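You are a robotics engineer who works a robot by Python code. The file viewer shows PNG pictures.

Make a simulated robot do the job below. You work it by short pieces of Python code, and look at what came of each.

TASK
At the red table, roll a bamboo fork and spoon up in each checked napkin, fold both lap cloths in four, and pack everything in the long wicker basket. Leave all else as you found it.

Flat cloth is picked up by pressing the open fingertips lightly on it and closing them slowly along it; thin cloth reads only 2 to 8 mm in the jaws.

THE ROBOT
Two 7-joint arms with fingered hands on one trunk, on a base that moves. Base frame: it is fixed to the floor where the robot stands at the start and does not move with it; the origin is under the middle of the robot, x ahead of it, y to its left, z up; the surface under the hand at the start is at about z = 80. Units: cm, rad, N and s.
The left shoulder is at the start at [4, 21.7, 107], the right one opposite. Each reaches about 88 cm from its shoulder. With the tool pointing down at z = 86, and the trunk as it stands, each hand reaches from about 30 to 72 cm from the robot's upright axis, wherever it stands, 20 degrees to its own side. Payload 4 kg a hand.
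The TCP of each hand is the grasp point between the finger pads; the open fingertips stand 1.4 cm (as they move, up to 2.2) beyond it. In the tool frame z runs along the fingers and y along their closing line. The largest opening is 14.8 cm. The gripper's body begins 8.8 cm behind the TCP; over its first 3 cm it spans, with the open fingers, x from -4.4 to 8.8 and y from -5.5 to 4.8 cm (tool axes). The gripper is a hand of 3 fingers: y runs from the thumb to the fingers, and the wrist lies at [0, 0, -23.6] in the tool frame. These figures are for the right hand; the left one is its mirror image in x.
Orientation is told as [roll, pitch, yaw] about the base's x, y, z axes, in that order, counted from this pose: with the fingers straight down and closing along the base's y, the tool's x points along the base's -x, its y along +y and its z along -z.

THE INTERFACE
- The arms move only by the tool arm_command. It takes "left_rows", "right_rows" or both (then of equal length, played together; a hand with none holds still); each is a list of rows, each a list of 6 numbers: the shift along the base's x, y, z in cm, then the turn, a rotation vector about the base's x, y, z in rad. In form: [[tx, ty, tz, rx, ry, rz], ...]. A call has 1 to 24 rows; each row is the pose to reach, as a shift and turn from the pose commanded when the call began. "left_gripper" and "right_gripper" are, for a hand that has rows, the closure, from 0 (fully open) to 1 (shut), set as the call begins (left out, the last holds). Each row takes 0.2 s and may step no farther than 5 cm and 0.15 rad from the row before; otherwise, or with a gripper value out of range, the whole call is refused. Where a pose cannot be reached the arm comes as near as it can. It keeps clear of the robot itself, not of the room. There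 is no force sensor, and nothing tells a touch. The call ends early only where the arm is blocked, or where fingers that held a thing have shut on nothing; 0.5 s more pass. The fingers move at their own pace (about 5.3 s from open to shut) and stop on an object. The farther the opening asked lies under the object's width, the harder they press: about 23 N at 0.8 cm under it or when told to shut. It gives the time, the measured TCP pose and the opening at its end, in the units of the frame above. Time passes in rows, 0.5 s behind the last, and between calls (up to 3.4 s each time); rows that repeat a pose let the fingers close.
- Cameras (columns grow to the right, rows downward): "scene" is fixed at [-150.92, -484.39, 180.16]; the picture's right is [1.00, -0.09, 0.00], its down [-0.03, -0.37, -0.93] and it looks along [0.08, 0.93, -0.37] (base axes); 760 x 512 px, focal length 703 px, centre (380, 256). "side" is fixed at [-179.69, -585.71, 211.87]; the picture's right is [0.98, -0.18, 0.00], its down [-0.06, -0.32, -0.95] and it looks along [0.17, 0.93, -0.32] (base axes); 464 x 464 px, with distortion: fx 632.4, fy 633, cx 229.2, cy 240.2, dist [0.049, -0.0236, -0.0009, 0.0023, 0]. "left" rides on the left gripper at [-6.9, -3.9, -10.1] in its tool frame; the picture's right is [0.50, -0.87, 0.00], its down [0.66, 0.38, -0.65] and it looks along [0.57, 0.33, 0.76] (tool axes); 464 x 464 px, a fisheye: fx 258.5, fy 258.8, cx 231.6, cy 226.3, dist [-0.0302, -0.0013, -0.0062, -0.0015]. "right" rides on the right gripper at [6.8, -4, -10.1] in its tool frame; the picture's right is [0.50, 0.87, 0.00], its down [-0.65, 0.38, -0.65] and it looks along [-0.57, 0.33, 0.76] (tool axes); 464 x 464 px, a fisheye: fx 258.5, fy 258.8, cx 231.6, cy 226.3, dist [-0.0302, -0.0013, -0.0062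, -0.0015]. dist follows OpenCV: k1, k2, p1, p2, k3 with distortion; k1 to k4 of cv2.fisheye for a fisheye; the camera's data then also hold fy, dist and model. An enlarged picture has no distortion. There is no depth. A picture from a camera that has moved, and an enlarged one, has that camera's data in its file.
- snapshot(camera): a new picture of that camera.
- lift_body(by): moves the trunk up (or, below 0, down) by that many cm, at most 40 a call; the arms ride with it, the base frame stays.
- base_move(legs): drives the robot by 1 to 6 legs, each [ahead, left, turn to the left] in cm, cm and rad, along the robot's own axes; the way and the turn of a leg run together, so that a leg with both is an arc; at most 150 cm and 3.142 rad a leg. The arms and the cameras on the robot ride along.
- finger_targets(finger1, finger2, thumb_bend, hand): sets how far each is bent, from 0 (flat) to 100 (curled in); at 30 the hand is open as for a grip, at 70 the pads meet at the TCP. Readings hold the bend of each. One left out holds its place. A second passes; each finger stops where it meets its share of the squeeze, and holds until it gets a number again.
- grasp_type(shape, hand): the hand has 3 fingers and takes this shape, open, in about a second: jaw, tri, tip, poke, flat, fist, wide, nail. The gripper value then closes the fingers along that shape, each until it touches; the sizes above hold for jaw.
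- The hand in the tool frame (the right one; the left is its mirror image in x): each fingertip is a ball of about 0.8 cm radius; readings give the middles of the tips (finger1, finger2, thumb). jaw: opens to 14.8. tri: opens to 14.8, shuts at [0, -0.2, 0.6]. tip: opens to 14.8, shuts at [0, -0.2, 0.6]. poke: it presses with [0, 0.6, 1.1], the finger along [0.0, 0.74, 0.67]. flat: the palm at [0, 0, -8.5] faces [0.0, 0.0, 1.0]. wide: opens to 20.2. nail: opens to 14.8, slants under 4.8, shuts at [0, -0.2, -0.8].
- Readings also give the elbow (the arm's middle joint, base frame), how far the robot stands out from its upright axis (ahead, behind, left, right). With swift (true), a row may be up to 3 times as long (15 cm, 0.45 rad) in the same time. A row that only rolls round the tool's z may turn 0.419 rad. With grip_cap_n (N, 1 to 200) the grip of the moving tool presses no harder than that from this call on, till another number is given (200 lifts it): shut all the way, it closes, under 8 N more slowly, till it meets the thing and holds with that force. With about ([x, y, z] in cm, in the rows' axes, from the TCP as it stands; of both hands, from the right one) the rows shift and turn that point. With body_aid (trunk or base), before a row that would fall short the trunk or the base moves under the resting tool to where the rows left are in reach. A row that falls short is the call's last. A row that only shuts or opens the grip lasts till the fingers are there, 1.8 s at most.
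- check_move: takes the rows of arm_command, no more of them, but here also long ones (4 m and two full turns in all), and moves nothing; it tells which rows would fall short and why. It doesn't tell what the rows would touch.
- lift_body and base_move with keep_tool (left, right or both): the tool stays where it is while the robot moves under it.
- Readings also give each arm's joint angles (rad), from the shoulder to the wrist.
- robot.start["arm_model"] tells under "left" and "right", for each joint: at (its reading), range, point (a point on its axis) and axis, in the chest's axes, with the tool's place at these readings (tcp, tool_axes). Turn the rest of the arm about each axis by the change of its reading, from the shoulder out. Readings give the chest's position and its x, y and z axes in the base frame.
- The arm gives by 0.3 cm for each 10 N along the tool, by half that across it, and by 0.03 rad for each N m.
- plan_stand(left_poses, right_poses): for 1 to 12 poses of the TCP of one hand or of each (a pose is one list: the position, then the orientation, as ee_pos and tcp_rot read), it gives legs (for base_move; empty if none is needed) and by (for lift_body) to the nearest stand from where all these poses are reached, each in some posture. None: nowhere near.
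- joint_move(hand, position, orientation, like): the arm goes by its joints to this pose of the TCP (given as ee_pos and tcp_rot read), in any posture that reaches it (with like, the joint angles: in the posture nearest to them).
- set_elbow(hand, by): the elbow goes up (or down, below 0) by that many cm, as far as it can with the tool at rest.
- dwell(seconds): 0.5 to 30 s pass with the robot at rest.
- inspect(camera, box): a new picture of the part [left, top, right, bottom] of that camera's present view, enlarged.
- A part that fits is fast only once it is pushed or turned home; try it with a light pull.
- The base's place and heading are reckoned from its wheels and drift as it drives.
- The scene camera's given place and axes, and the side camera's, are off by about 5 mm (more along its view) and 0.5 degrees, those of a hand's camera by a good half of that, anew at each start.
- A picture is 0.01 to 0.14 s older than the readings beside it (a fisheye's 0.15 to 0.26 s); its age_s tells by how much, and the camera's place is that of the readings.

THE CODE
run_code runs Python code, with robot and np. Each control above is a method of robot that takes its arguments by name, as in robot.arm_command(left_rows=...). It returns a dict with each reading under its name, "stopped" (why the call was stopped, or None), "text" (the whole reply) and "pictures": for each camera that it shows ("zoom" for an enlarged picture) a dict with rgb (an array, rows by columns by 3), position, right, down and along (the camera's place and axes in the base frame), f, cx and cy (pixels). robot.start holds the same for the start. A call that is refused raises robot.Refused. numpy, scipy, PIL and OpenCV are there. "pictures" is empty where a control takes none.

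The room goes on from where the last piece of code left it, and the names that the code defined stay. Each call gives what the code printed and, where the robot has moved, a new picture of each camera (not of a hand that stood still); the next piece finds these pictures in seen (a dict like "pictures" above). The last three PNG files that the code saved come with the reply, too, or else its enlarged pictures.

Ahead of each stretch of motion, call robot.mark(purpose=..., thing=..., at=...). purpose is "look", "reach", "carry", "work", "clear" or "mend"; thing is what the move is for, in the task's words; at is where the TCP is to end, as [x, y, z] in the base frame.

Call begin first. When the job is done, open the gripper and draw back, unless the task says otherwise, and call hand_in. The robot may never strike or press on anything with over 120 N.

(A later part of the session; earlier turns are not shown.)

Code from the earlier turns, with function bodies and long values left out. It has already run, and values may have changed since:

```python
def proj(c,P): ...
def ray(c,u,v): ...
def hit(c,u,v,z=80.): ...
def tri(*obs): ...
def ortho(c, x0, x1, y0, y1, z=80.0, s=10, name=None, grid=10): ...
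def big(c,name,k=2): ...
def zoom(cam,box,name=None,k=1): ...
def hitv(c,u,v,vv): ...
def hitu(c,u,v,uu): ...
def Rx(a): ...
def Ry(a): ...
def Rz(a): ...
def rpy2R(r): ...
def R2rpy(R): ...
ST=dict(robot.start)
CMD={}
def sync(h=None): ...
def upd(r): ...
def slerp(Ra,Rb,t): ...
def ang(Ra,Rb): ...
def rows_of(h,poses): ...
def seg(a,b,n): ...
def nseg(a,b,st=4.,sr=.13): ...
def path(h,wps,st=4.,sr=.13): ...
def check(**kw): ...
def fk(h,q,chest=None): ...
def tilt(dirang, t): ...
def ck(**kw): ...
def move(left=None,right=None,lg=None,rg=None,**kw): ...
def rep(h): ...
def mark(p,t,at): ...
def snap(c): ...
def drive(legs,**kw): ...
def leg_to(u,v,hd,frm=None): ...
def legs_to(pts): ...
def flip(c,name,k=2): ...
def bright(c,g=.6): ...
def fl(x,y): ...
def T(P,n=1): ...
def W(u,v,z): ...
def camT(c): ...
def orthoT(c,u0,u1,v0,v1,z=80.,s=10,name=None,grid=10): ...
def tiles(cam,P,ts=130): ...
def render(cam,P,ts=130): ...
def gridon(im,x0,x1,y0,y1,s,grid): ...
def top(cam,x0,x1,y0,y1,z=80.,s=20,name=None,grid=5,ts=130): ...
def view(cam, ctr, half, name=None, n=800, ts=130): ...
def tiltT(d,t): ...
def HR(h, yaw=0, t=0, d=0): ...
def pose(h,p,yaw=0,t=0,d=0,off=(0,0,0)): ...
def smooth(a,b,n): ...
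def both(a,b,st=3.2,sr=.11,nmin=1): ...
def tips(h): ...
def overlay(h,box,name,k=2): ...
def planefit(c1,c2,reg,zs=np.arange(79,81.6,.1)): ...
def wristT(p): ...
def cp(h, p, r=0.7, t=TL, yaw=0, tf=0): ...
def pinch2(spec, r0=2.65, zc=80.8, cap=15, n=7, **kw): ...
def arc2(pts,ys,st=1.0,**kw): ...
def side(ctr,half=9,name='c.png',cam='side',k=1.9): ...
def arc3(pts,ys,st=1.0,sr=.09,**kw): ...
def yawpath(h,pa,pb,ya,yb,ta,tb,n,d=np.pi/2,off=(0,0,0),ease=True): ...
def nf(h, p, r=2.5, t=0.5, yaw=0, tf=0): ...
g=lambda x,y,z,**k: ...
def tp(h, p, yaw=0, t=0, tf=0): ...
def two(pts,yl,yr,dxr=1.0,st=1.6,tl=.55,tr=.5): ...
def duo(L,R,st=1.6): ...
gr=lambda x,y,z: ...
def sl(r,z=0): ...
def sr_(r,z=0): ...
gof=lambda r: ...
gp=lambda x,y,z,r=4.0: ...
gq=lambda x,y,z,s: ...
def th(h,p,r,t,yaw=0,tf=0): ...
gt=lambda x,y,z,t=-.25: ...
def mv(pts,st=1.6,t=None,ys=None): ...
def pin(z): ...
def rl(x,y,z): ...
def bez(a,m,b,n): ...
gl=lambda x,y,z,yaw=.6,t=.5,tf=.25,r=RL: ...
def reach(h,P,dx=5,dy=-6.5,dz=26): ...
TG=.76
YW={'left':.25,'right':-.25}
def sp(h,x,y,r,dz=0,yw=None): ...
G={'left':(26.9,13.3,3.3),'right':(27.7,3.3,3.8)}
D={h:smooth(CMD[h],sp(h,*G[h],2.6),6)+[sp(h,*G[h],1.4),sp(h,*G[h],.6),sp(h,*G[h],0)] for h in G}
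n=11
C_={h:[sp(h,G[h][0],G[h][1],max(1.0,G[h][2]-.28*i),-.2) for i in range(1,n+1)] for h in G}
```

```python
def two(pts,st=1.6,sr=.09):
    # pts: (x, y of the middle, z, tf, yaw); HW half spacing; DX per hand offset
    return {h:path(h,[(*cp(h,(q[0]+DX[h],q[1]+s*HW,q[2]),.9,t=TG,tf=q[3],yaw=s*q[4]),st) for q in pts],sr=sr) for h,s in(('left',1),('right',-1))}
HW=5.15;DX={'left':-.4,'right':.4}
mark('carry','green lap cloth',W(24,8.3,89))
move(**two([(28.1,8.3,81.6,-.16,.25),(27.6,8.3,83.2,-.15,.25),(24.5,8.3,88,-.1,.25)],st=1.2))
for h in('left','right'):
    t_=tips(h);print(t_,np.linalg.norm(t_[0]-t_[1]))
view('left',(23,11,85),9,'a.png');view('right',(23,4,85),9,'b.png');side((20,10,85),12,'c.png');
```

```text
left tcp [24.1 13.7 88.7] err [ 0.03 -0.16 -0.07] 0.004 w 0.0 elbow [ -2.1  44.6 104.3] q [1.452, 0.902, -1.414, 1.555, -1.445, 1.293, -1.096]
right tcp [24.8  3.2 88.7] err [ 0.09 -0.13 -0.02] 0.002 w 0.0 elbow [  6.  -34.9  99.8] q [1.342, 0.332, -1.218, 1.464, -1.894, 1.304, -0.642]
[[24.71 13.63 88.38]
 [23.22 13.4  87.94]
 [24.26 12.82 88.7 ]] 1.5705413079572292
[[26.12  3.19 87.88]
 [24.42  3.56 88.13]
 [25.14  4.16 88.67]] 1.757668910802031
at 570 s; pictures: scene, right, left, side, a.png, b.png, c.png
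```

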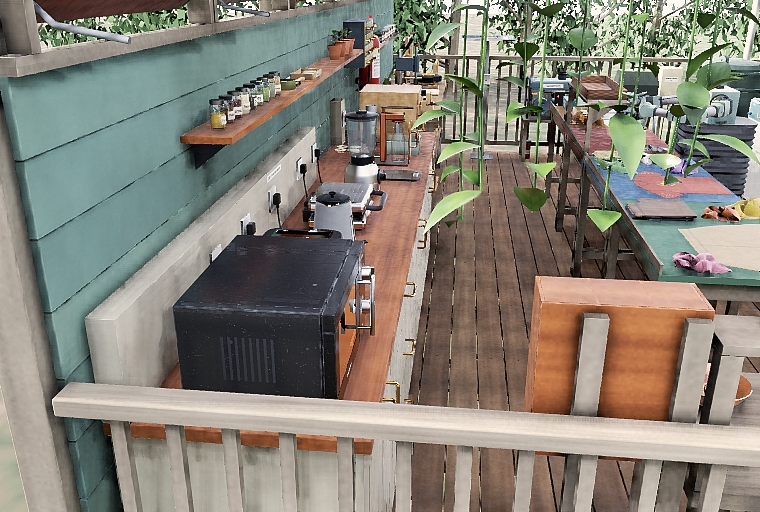

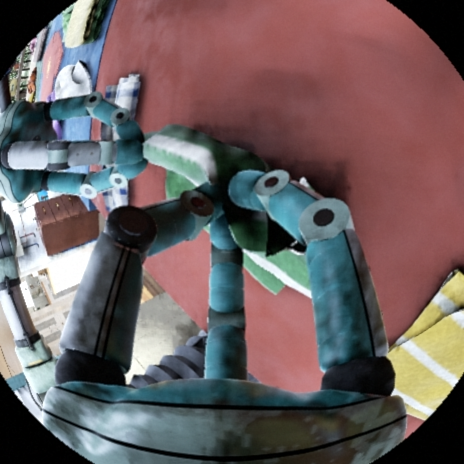

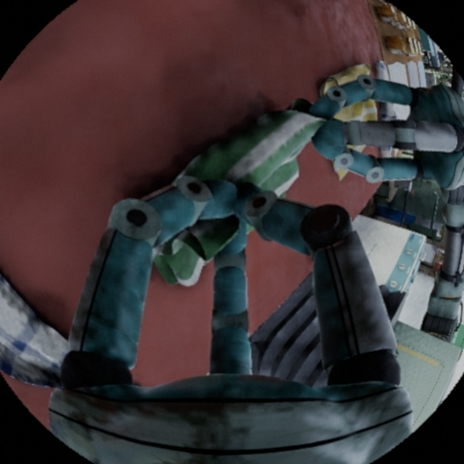

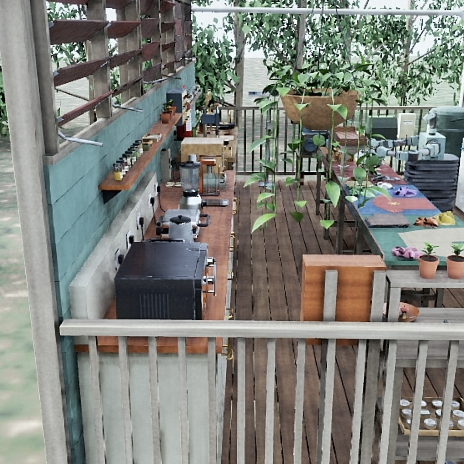

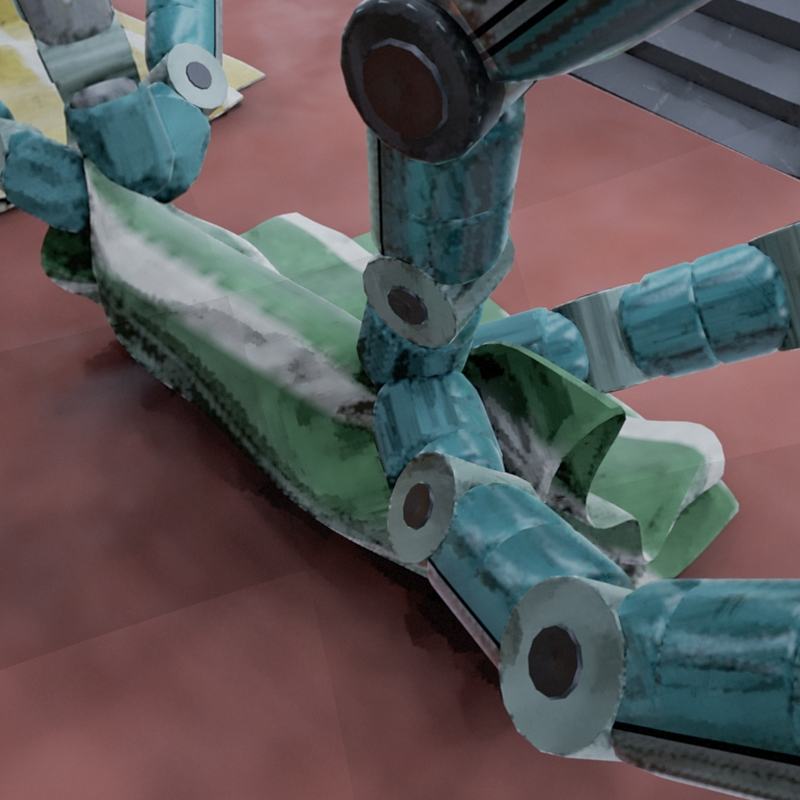

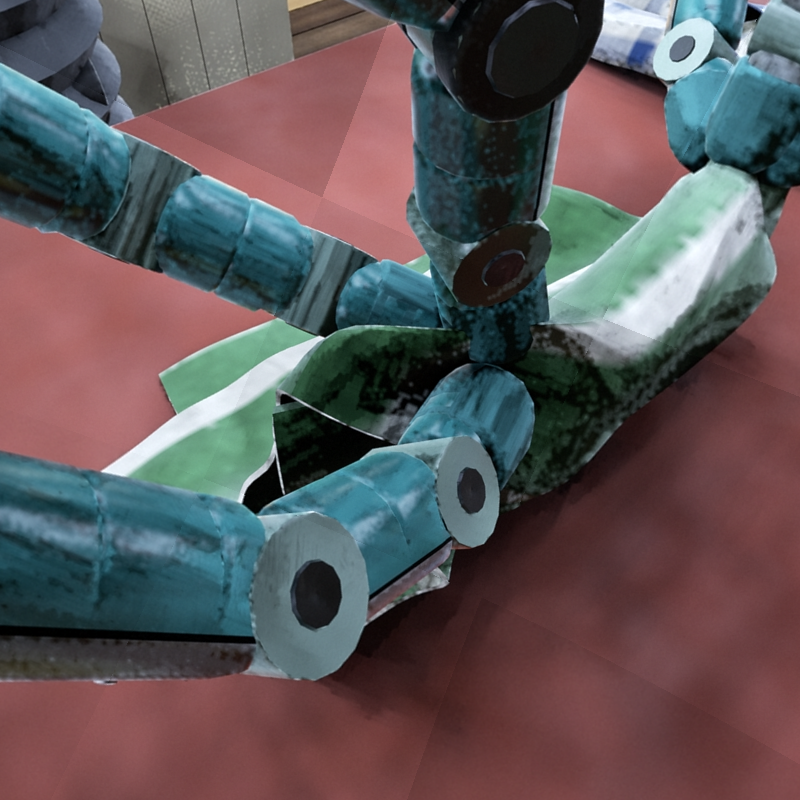

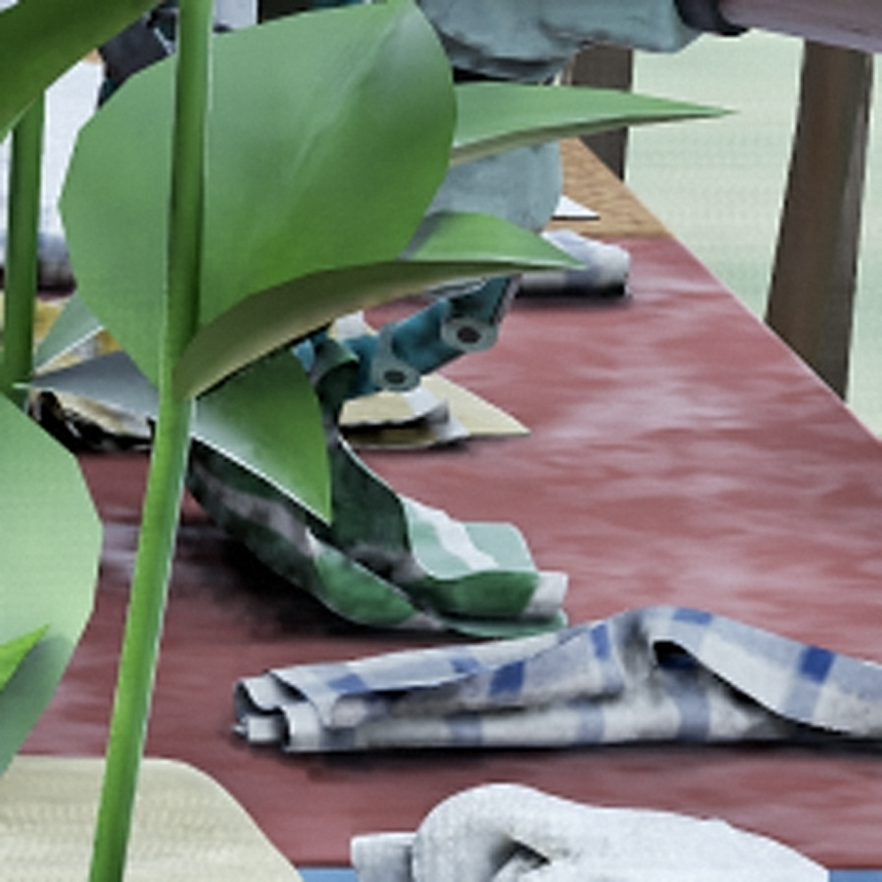

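```python
mark('carry','green lap cloth',W(15,8.3,100))
move(**two([(20.5,8.3,92.5,-.08,.25),(15,8.3,99,-.05,.25)],st=1.8))
for h in('left','right'):
    t_=tips(h);print(t_,np.linalg.norm(t_[0]-t_[1]))
view('left',(15,11,92),10,'a.png');view('right',(15,3,92),10,'b.png');side((15,10,92),12,'c.png');
```

```text
left tcp [14.6 13.7 99.7] err [ 0.   -0.13 -0.07] 0.001 w 0.0 elbow [ -7.4  48.9 108.8] q [1.635, 1.086, -1.316, 1.957, -1.475, 1.372, -0.796]
right tcp [15.4  3.2 99.7] err [ 0.03 -0.14 -0.02] 0.004 w 0.0 elbow [  5.8 -37.9 106.1] q [1.517, 0.412, -1.157, 1.874, -1.955, 1.419, -0.262]
[[15.22 13.59 99.42]
 [13.75 13.37 98.9 ]
 [14.76 12.78 99.7 ]] 1.5747063218263901
[[16.68  3.22 98.94]
 [15.02  3.54 99.02]
 [15.67  4.2  99.67]] 1.6924538398432023
at 574 s; pictures: scene, right, left, side, a.png, b.png, c.png
```

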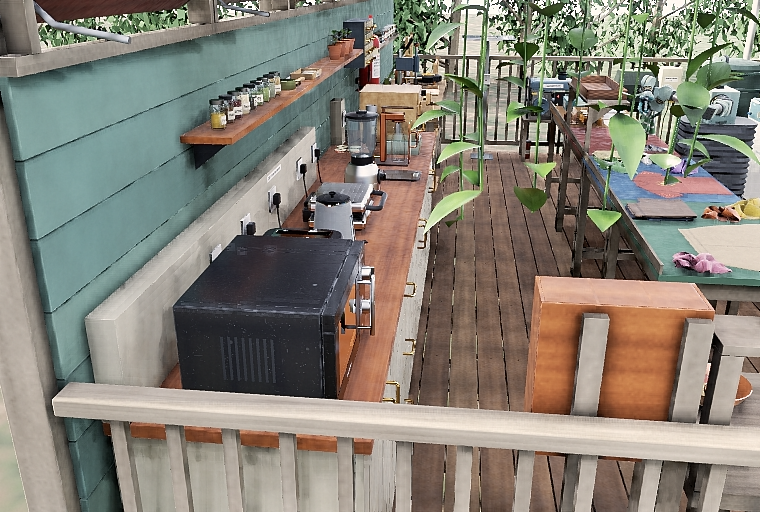

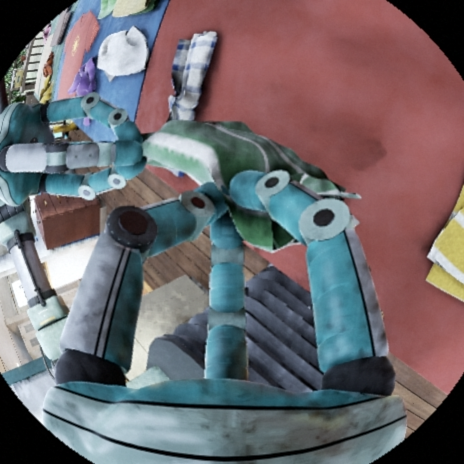

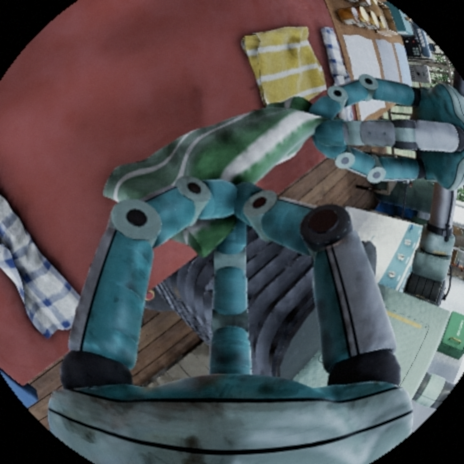

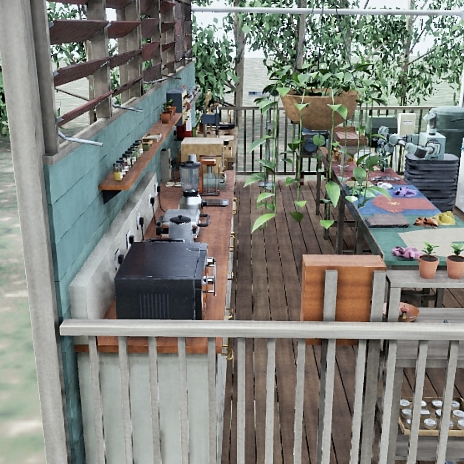

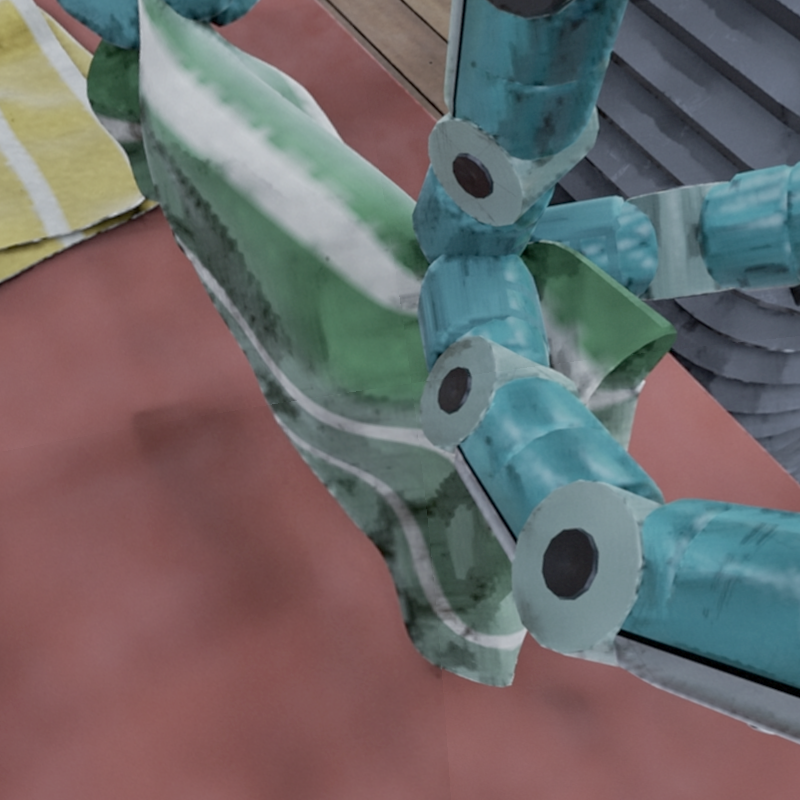

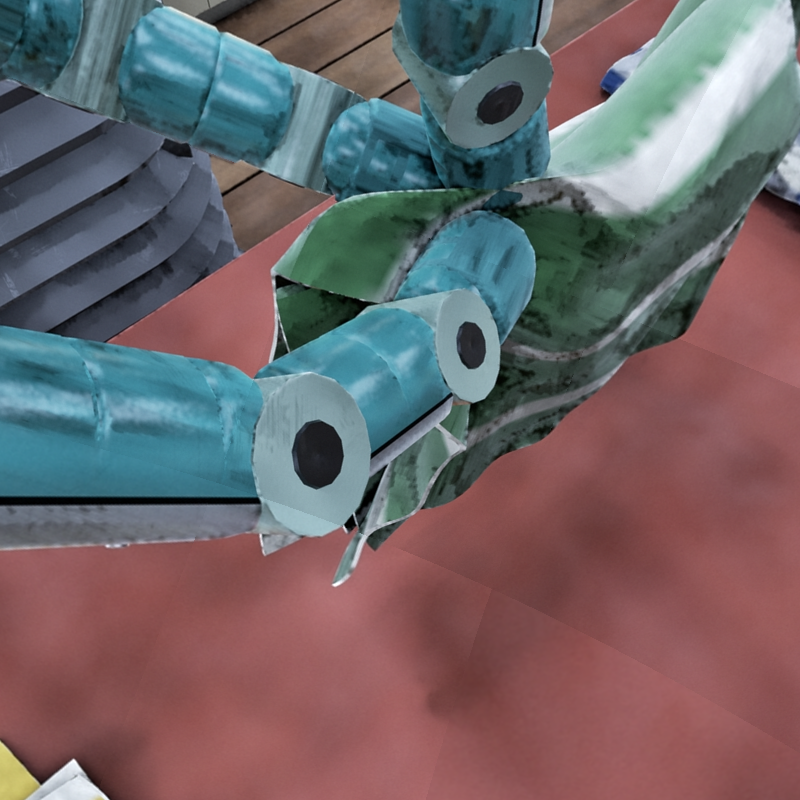

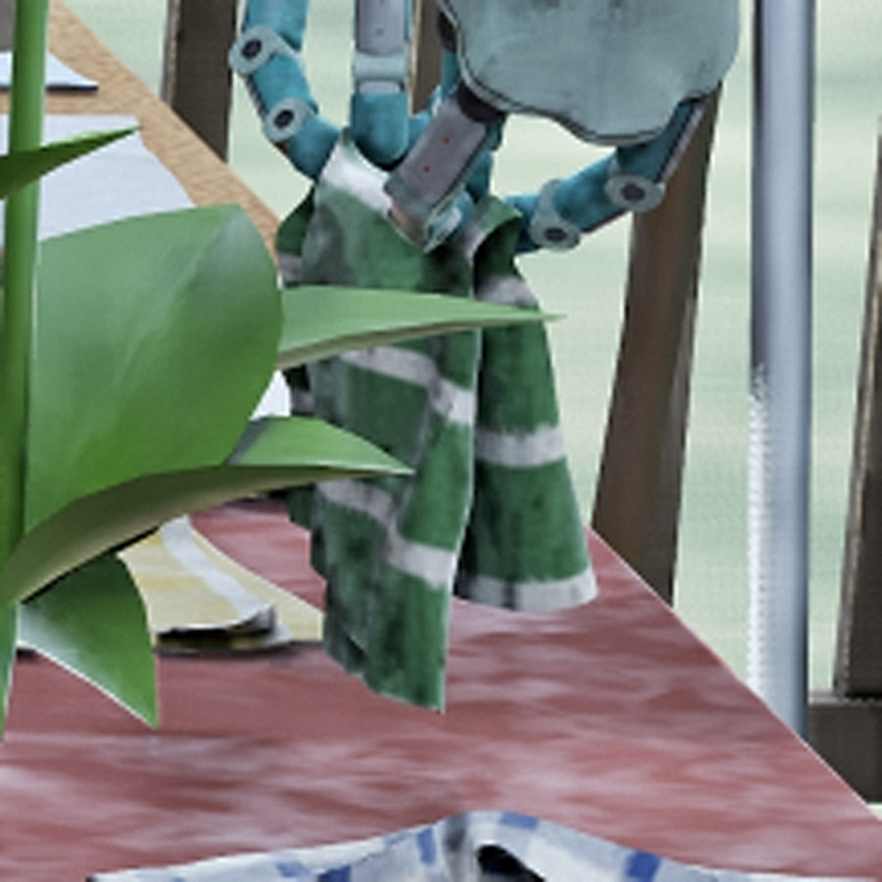

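```python
side((0,0,45),50,'a.png');side((0,0,45),50,'b.png',cam='scene');top('left',-25,15,-35,25,z=80,s=14,name='c.png');
```

```text
at 574 s; pictures: a.png, b.png, c.png
```

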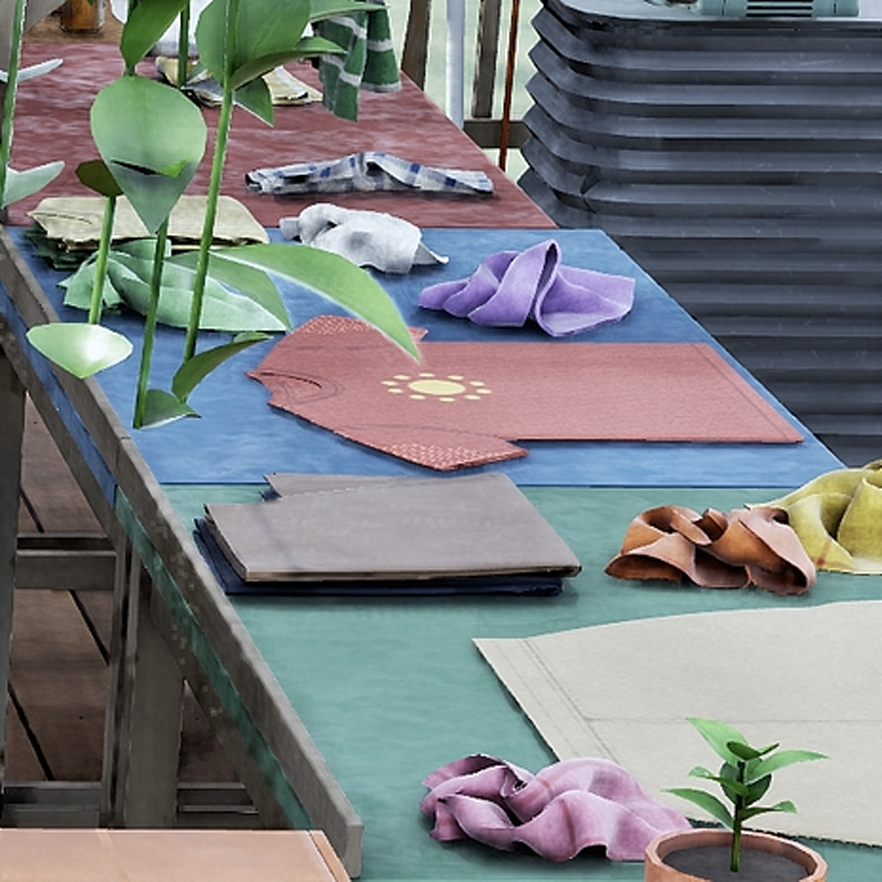

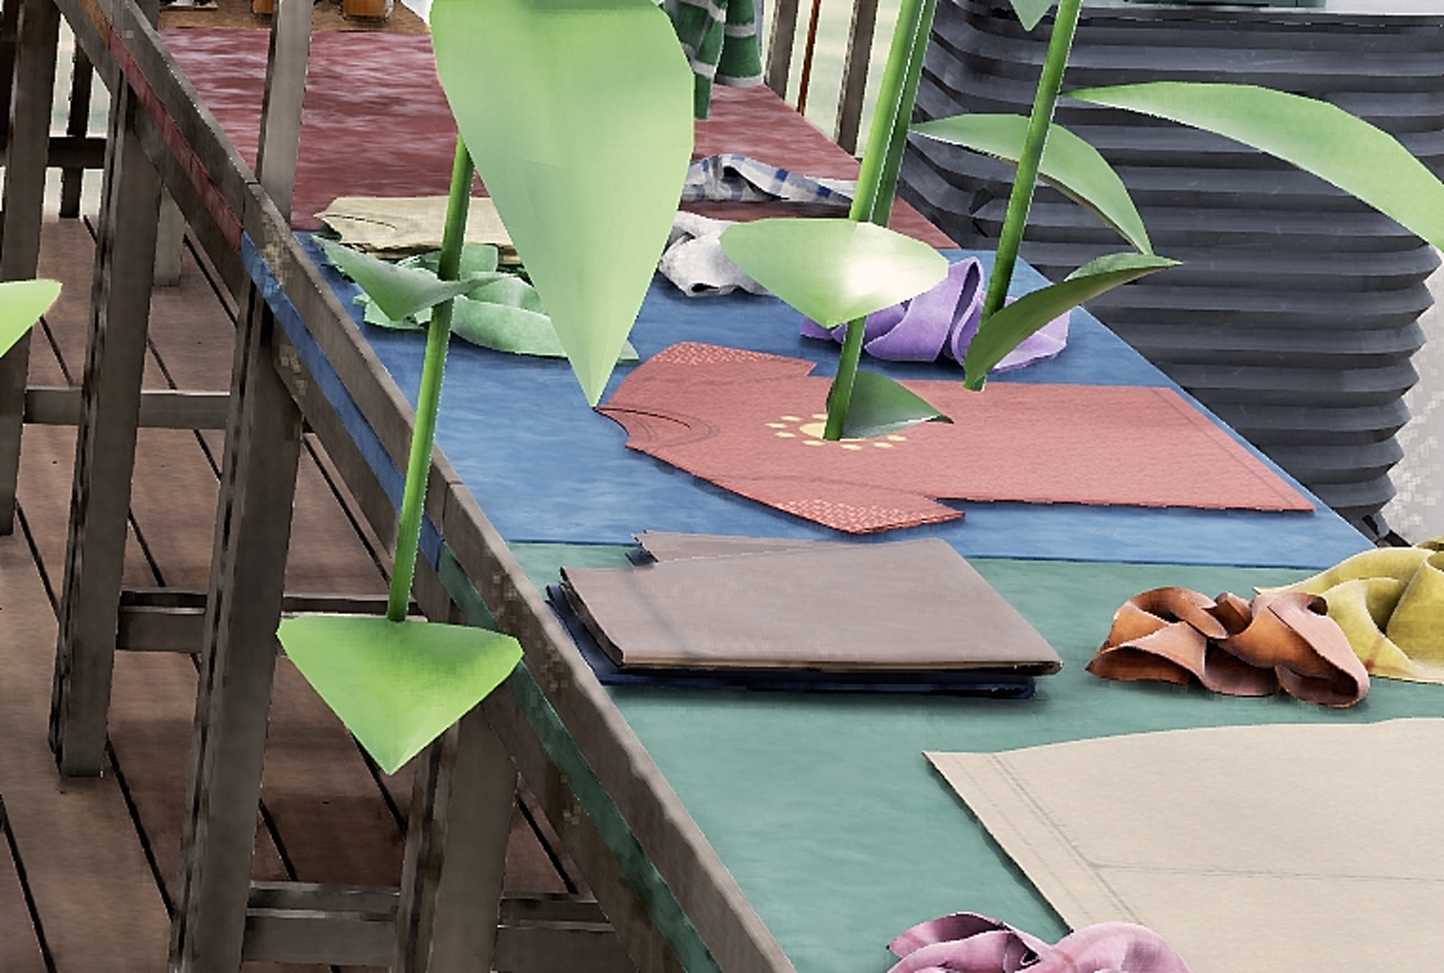

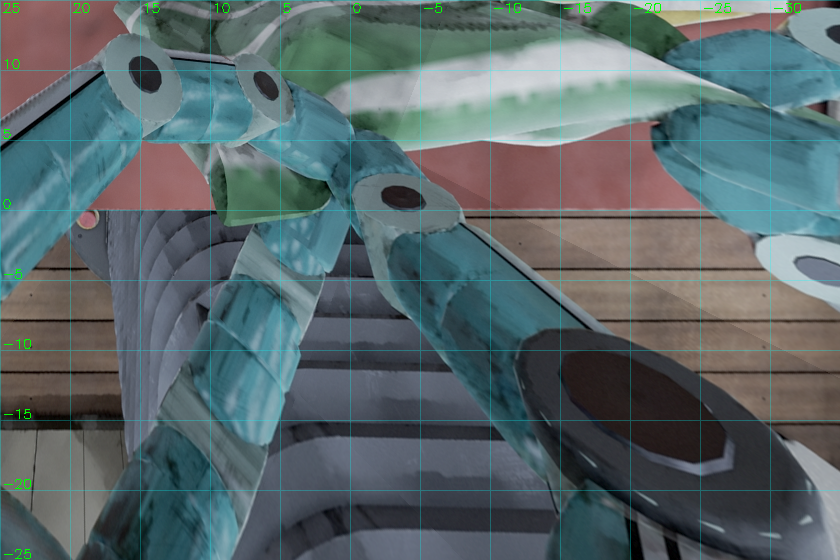

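```python
mark('carry','green lap cloth',W(20,1.8,125.7))
before={h:(CMD[h][0].copy(),CMD[h][1].copy()) for h in CMD}
r=upd(robot.lift_body(by=26));sync();rep('left');rep('right')
r=drive([[5,-6.3,0]]);rep('left');rep('right')
for h in('left','right'):
    t_=tips(h);print(t_,np.linalg.norm(t_[0]-t_[1]))
print(T(np.array(ST['chest position'])))
top('left',-10,45,-35,45,z=80,s=11,name='a.png');top('right',-10,45,-45,35,z=80,s=11,name='b.png');side((30,2,122),22,'c.png');
```

```text
left tcp [ 14.6  13.7 125.5] err [0. 0. 0.] 0.0 w 0.0 elbow [ -7.5  49.  135. ] q [1.637, 1.089, -1.328, 1.962, -1.471, 1.358, -0.796]
right tcp [ 15.4   3.1 125.6] err [0. 0. 0.] 0.0 w 0.0 elbow [  5.7 -37.8 131.6] q [1.496, 0.41, -1.138, 1.88, -1.977, 1.44, -0.271]
base [-27.1  -9.4   0. ] head -0.017 out [56.0, 28.0, 60.0, 41.0]
left tcp [ 19.5   7.4 125.6] err [0. 0. 0.] 0.0 w 0.0 elbow [ -2.7  42.6 135. ] q [1.639, 1.089, -1.328, 1.96, -1.471, 1.36, -0.796]
right tcp [ 20.3  -3.1 125.7] err [0. 0. 0.] 0.0 w 0.0 elbow [ 10.6 -44.  131.6] q [1.496, 0.41, -1.136, 1.878, -1.977, 1.438, -0.274]
[[ 20.1    7.36 125.35]
 [ 18.63   7.13 124.83]
 [ 19.64   6.55 125.63]] 1.5761345120261796
[[ 21.61  -3.09 124.94]
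 [ 19.9   -2.88 125.09]
 [ 20.53  -2.26 125.71]] 1.729364044959882
[-26.9  -9.4 133. ]
at 585 s; pictures: scene, right, left, side, a.png, b.png, c.png
```

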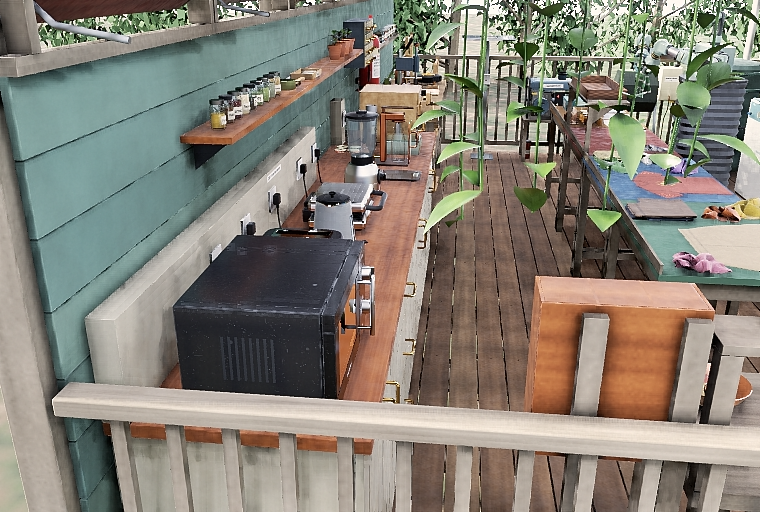

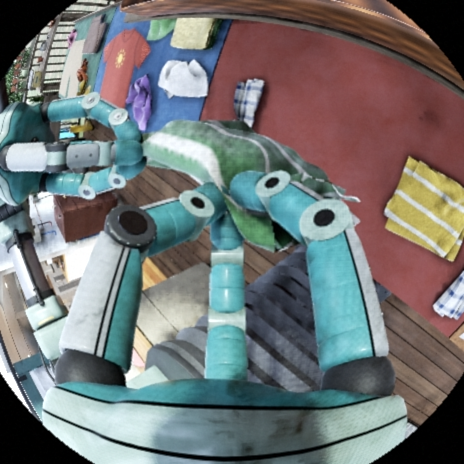

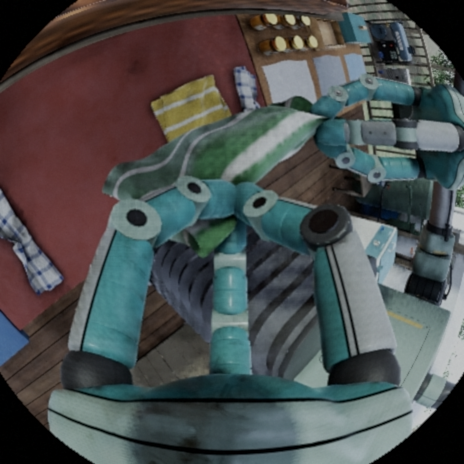

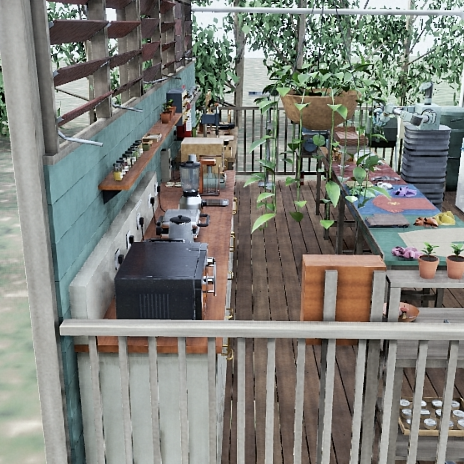

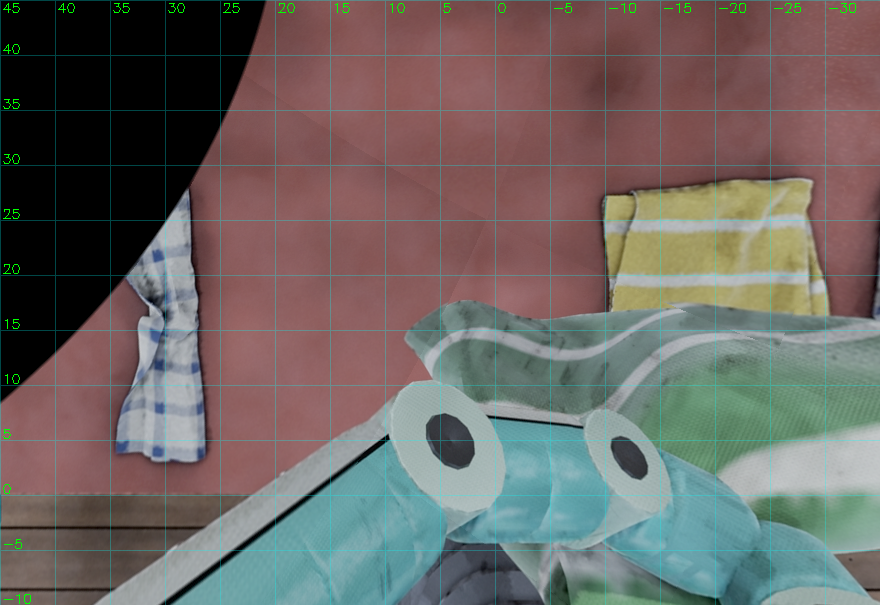

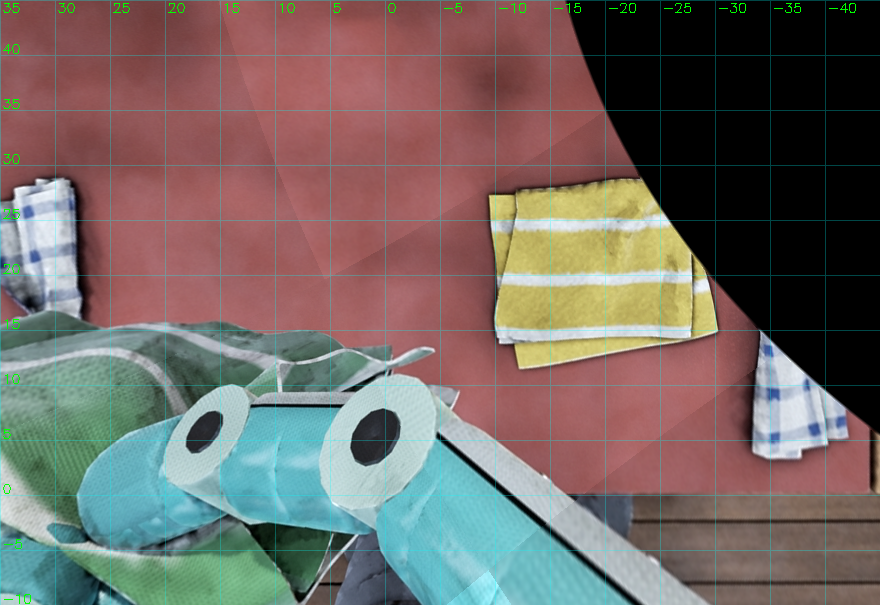

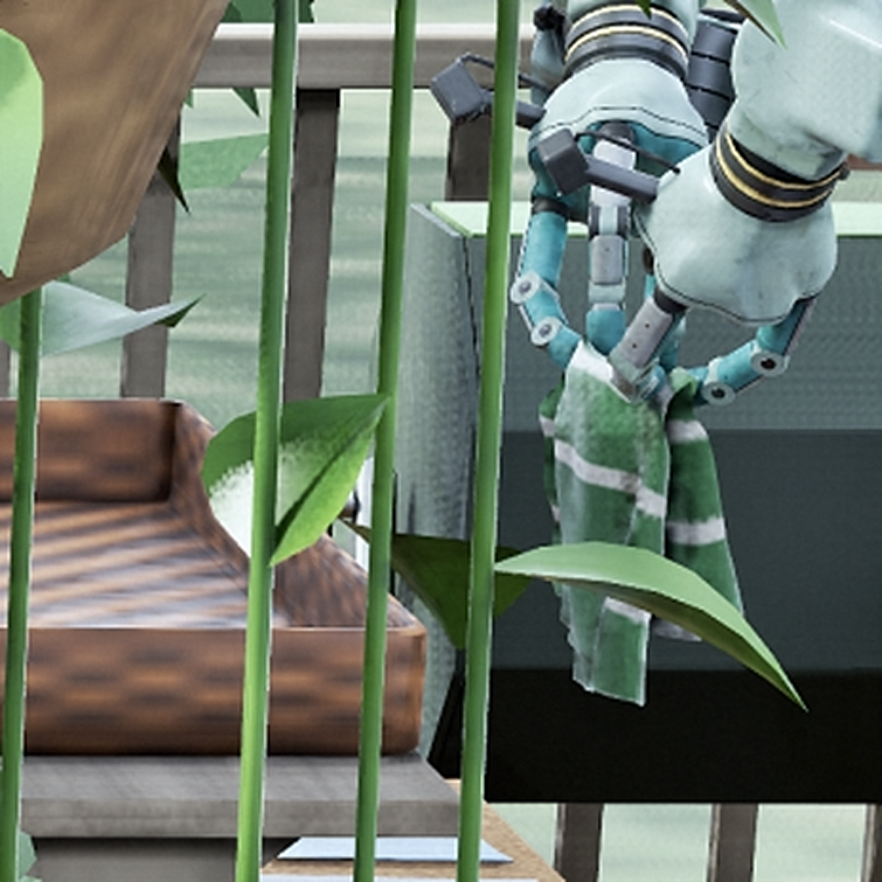

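```python
mark('carry','green lap cloth',W(41,0,136))
P=two([(21.5,2,130,-.03,.26),(25.5,1.5,134,0,.28),(32,.8,135.5,.04,.32),(38,.3,135.5,.08,.35),(41,0,135,.1,.36)],st=2.2)
print(ck(**P))
move(**P)
for h in('left','right'):
    t_=tips(h);print(t_,np.linalg.norm(t_[0]-t_[1]))
top('left',28,65,-45,45,z=118,s=12,name='a.png');top('right',28,65,-45,45,z=118,s=12,name='b.png');side((44,2,124),20,'c.png');
```

```text
['every row is in reach']
left tcp [ 40.6   5.2 135.7] err [-0.04  0.07 -0.01] 0.001 w 0.0 elbow [  8.7  28.7 142.1] q [1.841, 0.572, -1.389, 0.998, -1.59, 1.588, -1.213]
right tcp [ 41.4  -5.2 135.7] err [-0.05  0.04 -0.05] 0.004 w 0.0 elbow [ 11.8 -33.4 141.9] q [1.789, 0.113, -1.216, 0.791, -1.822, 1.532, -1.009]
[[ 41.22   5.16 135.57]
 [ 39.88   4.81 134.83]
 [ 40.82   4.29 135.75]] 1.5702547564009994
[[ 42.78  -5.39 135.11]
 [ 41.09  -4.99 135.01]
 [ 41.71  -4.34 135.6 ]] 1.7395689121158715
at 591 s; pictures: scene, right, left, side, a.png, b.png, c.png
```

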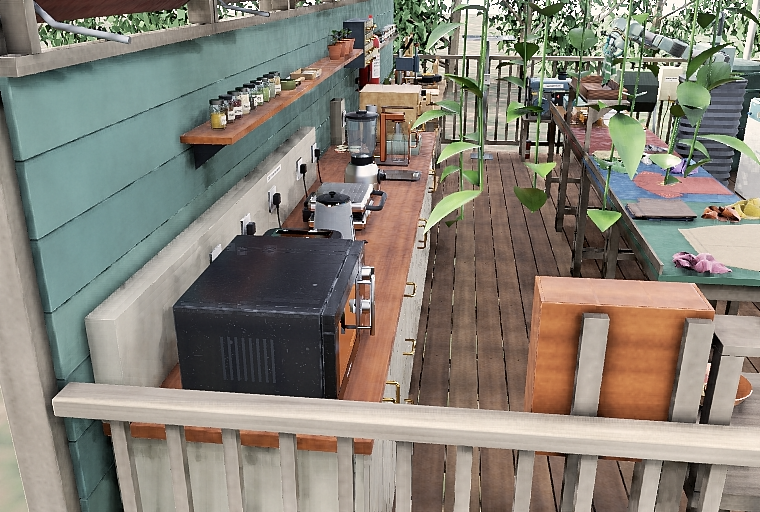

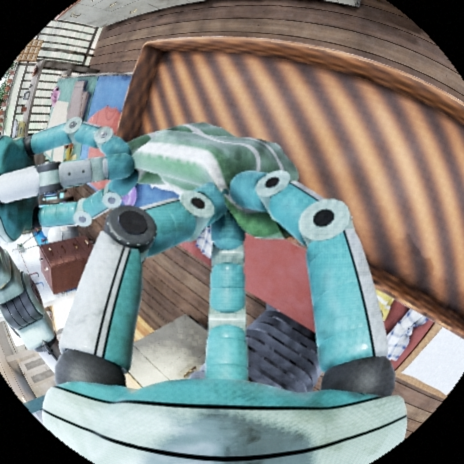

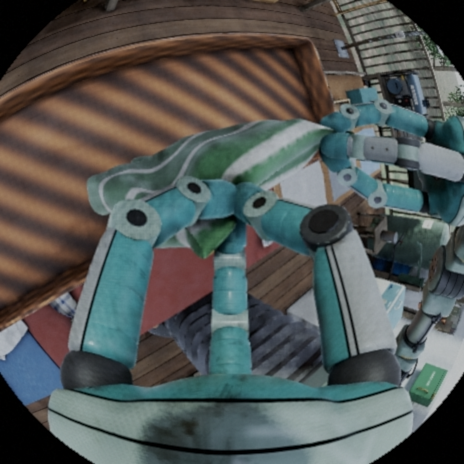

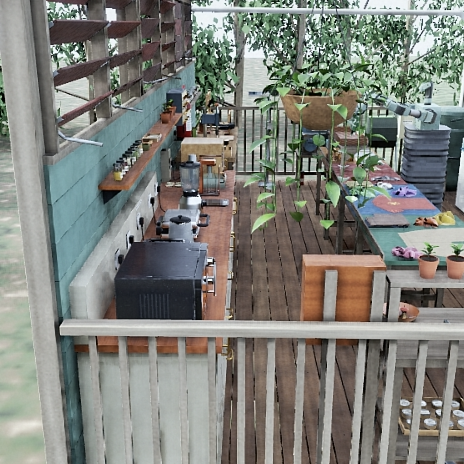

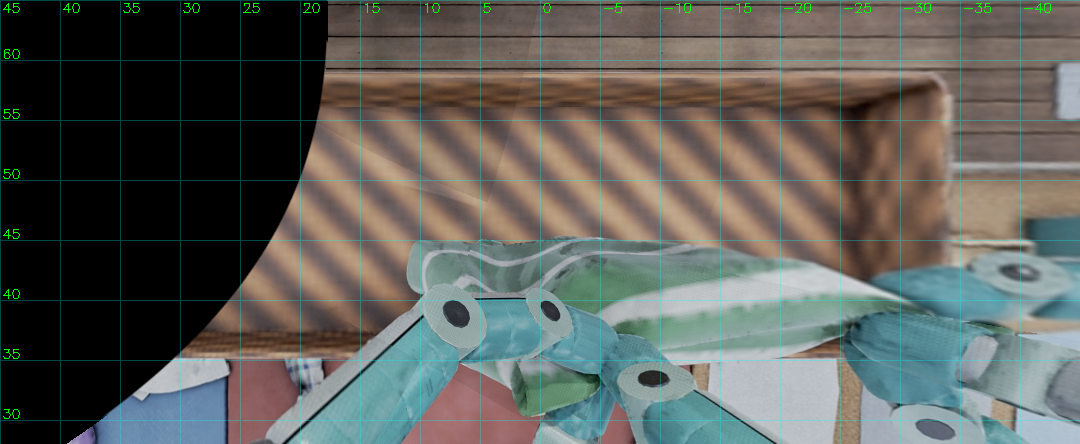

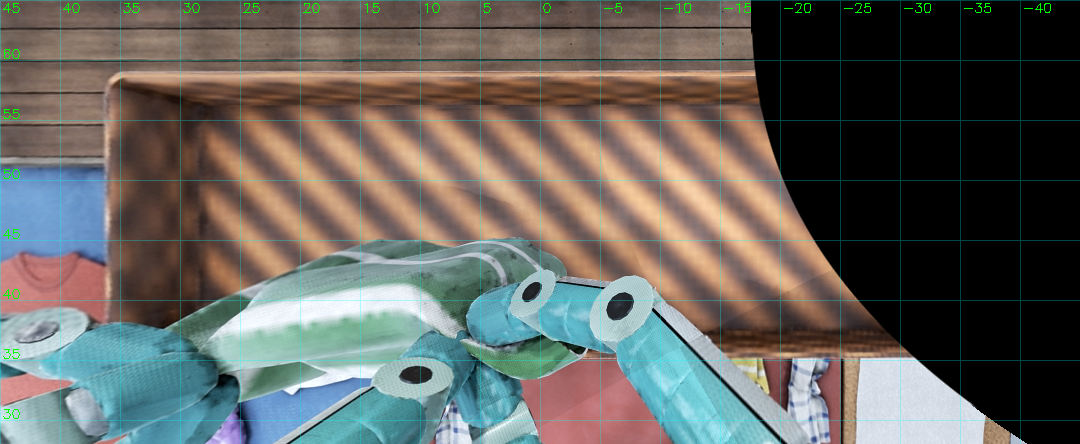

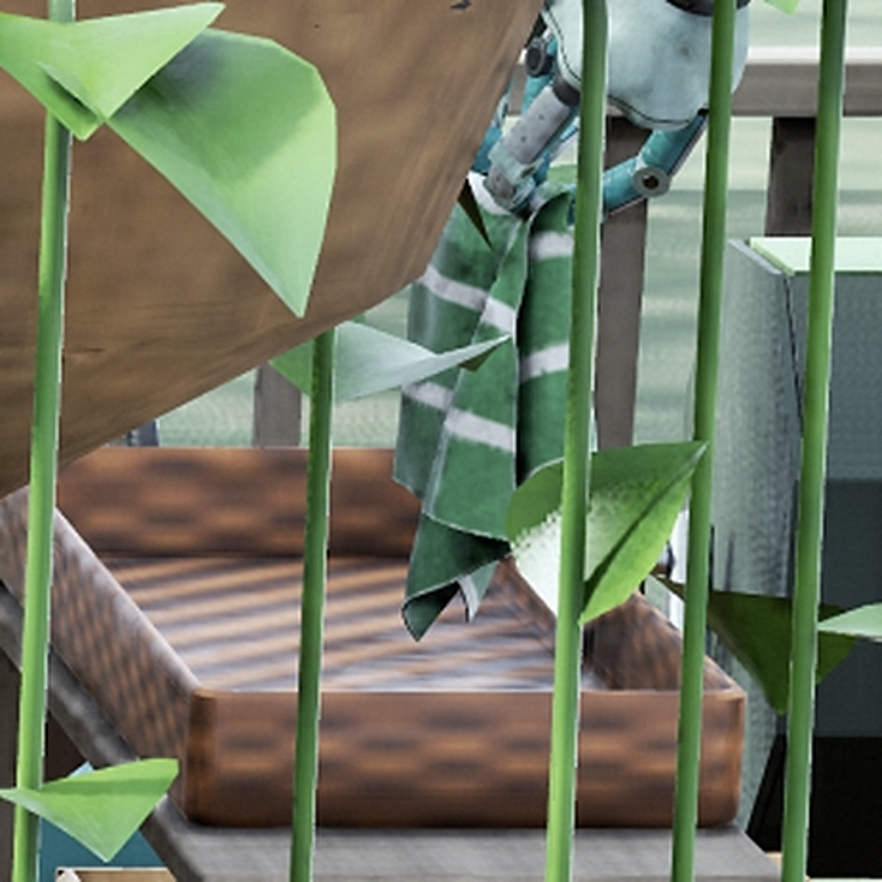

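```python
side((43,2,124),11,'a.png',cam='scene');view('right',(42,-2,126),10,'b.png');view('left',(42,2,126),10,'c.png');
```

```text
at 591 s; pictures: a.png, b.png, c.png
```

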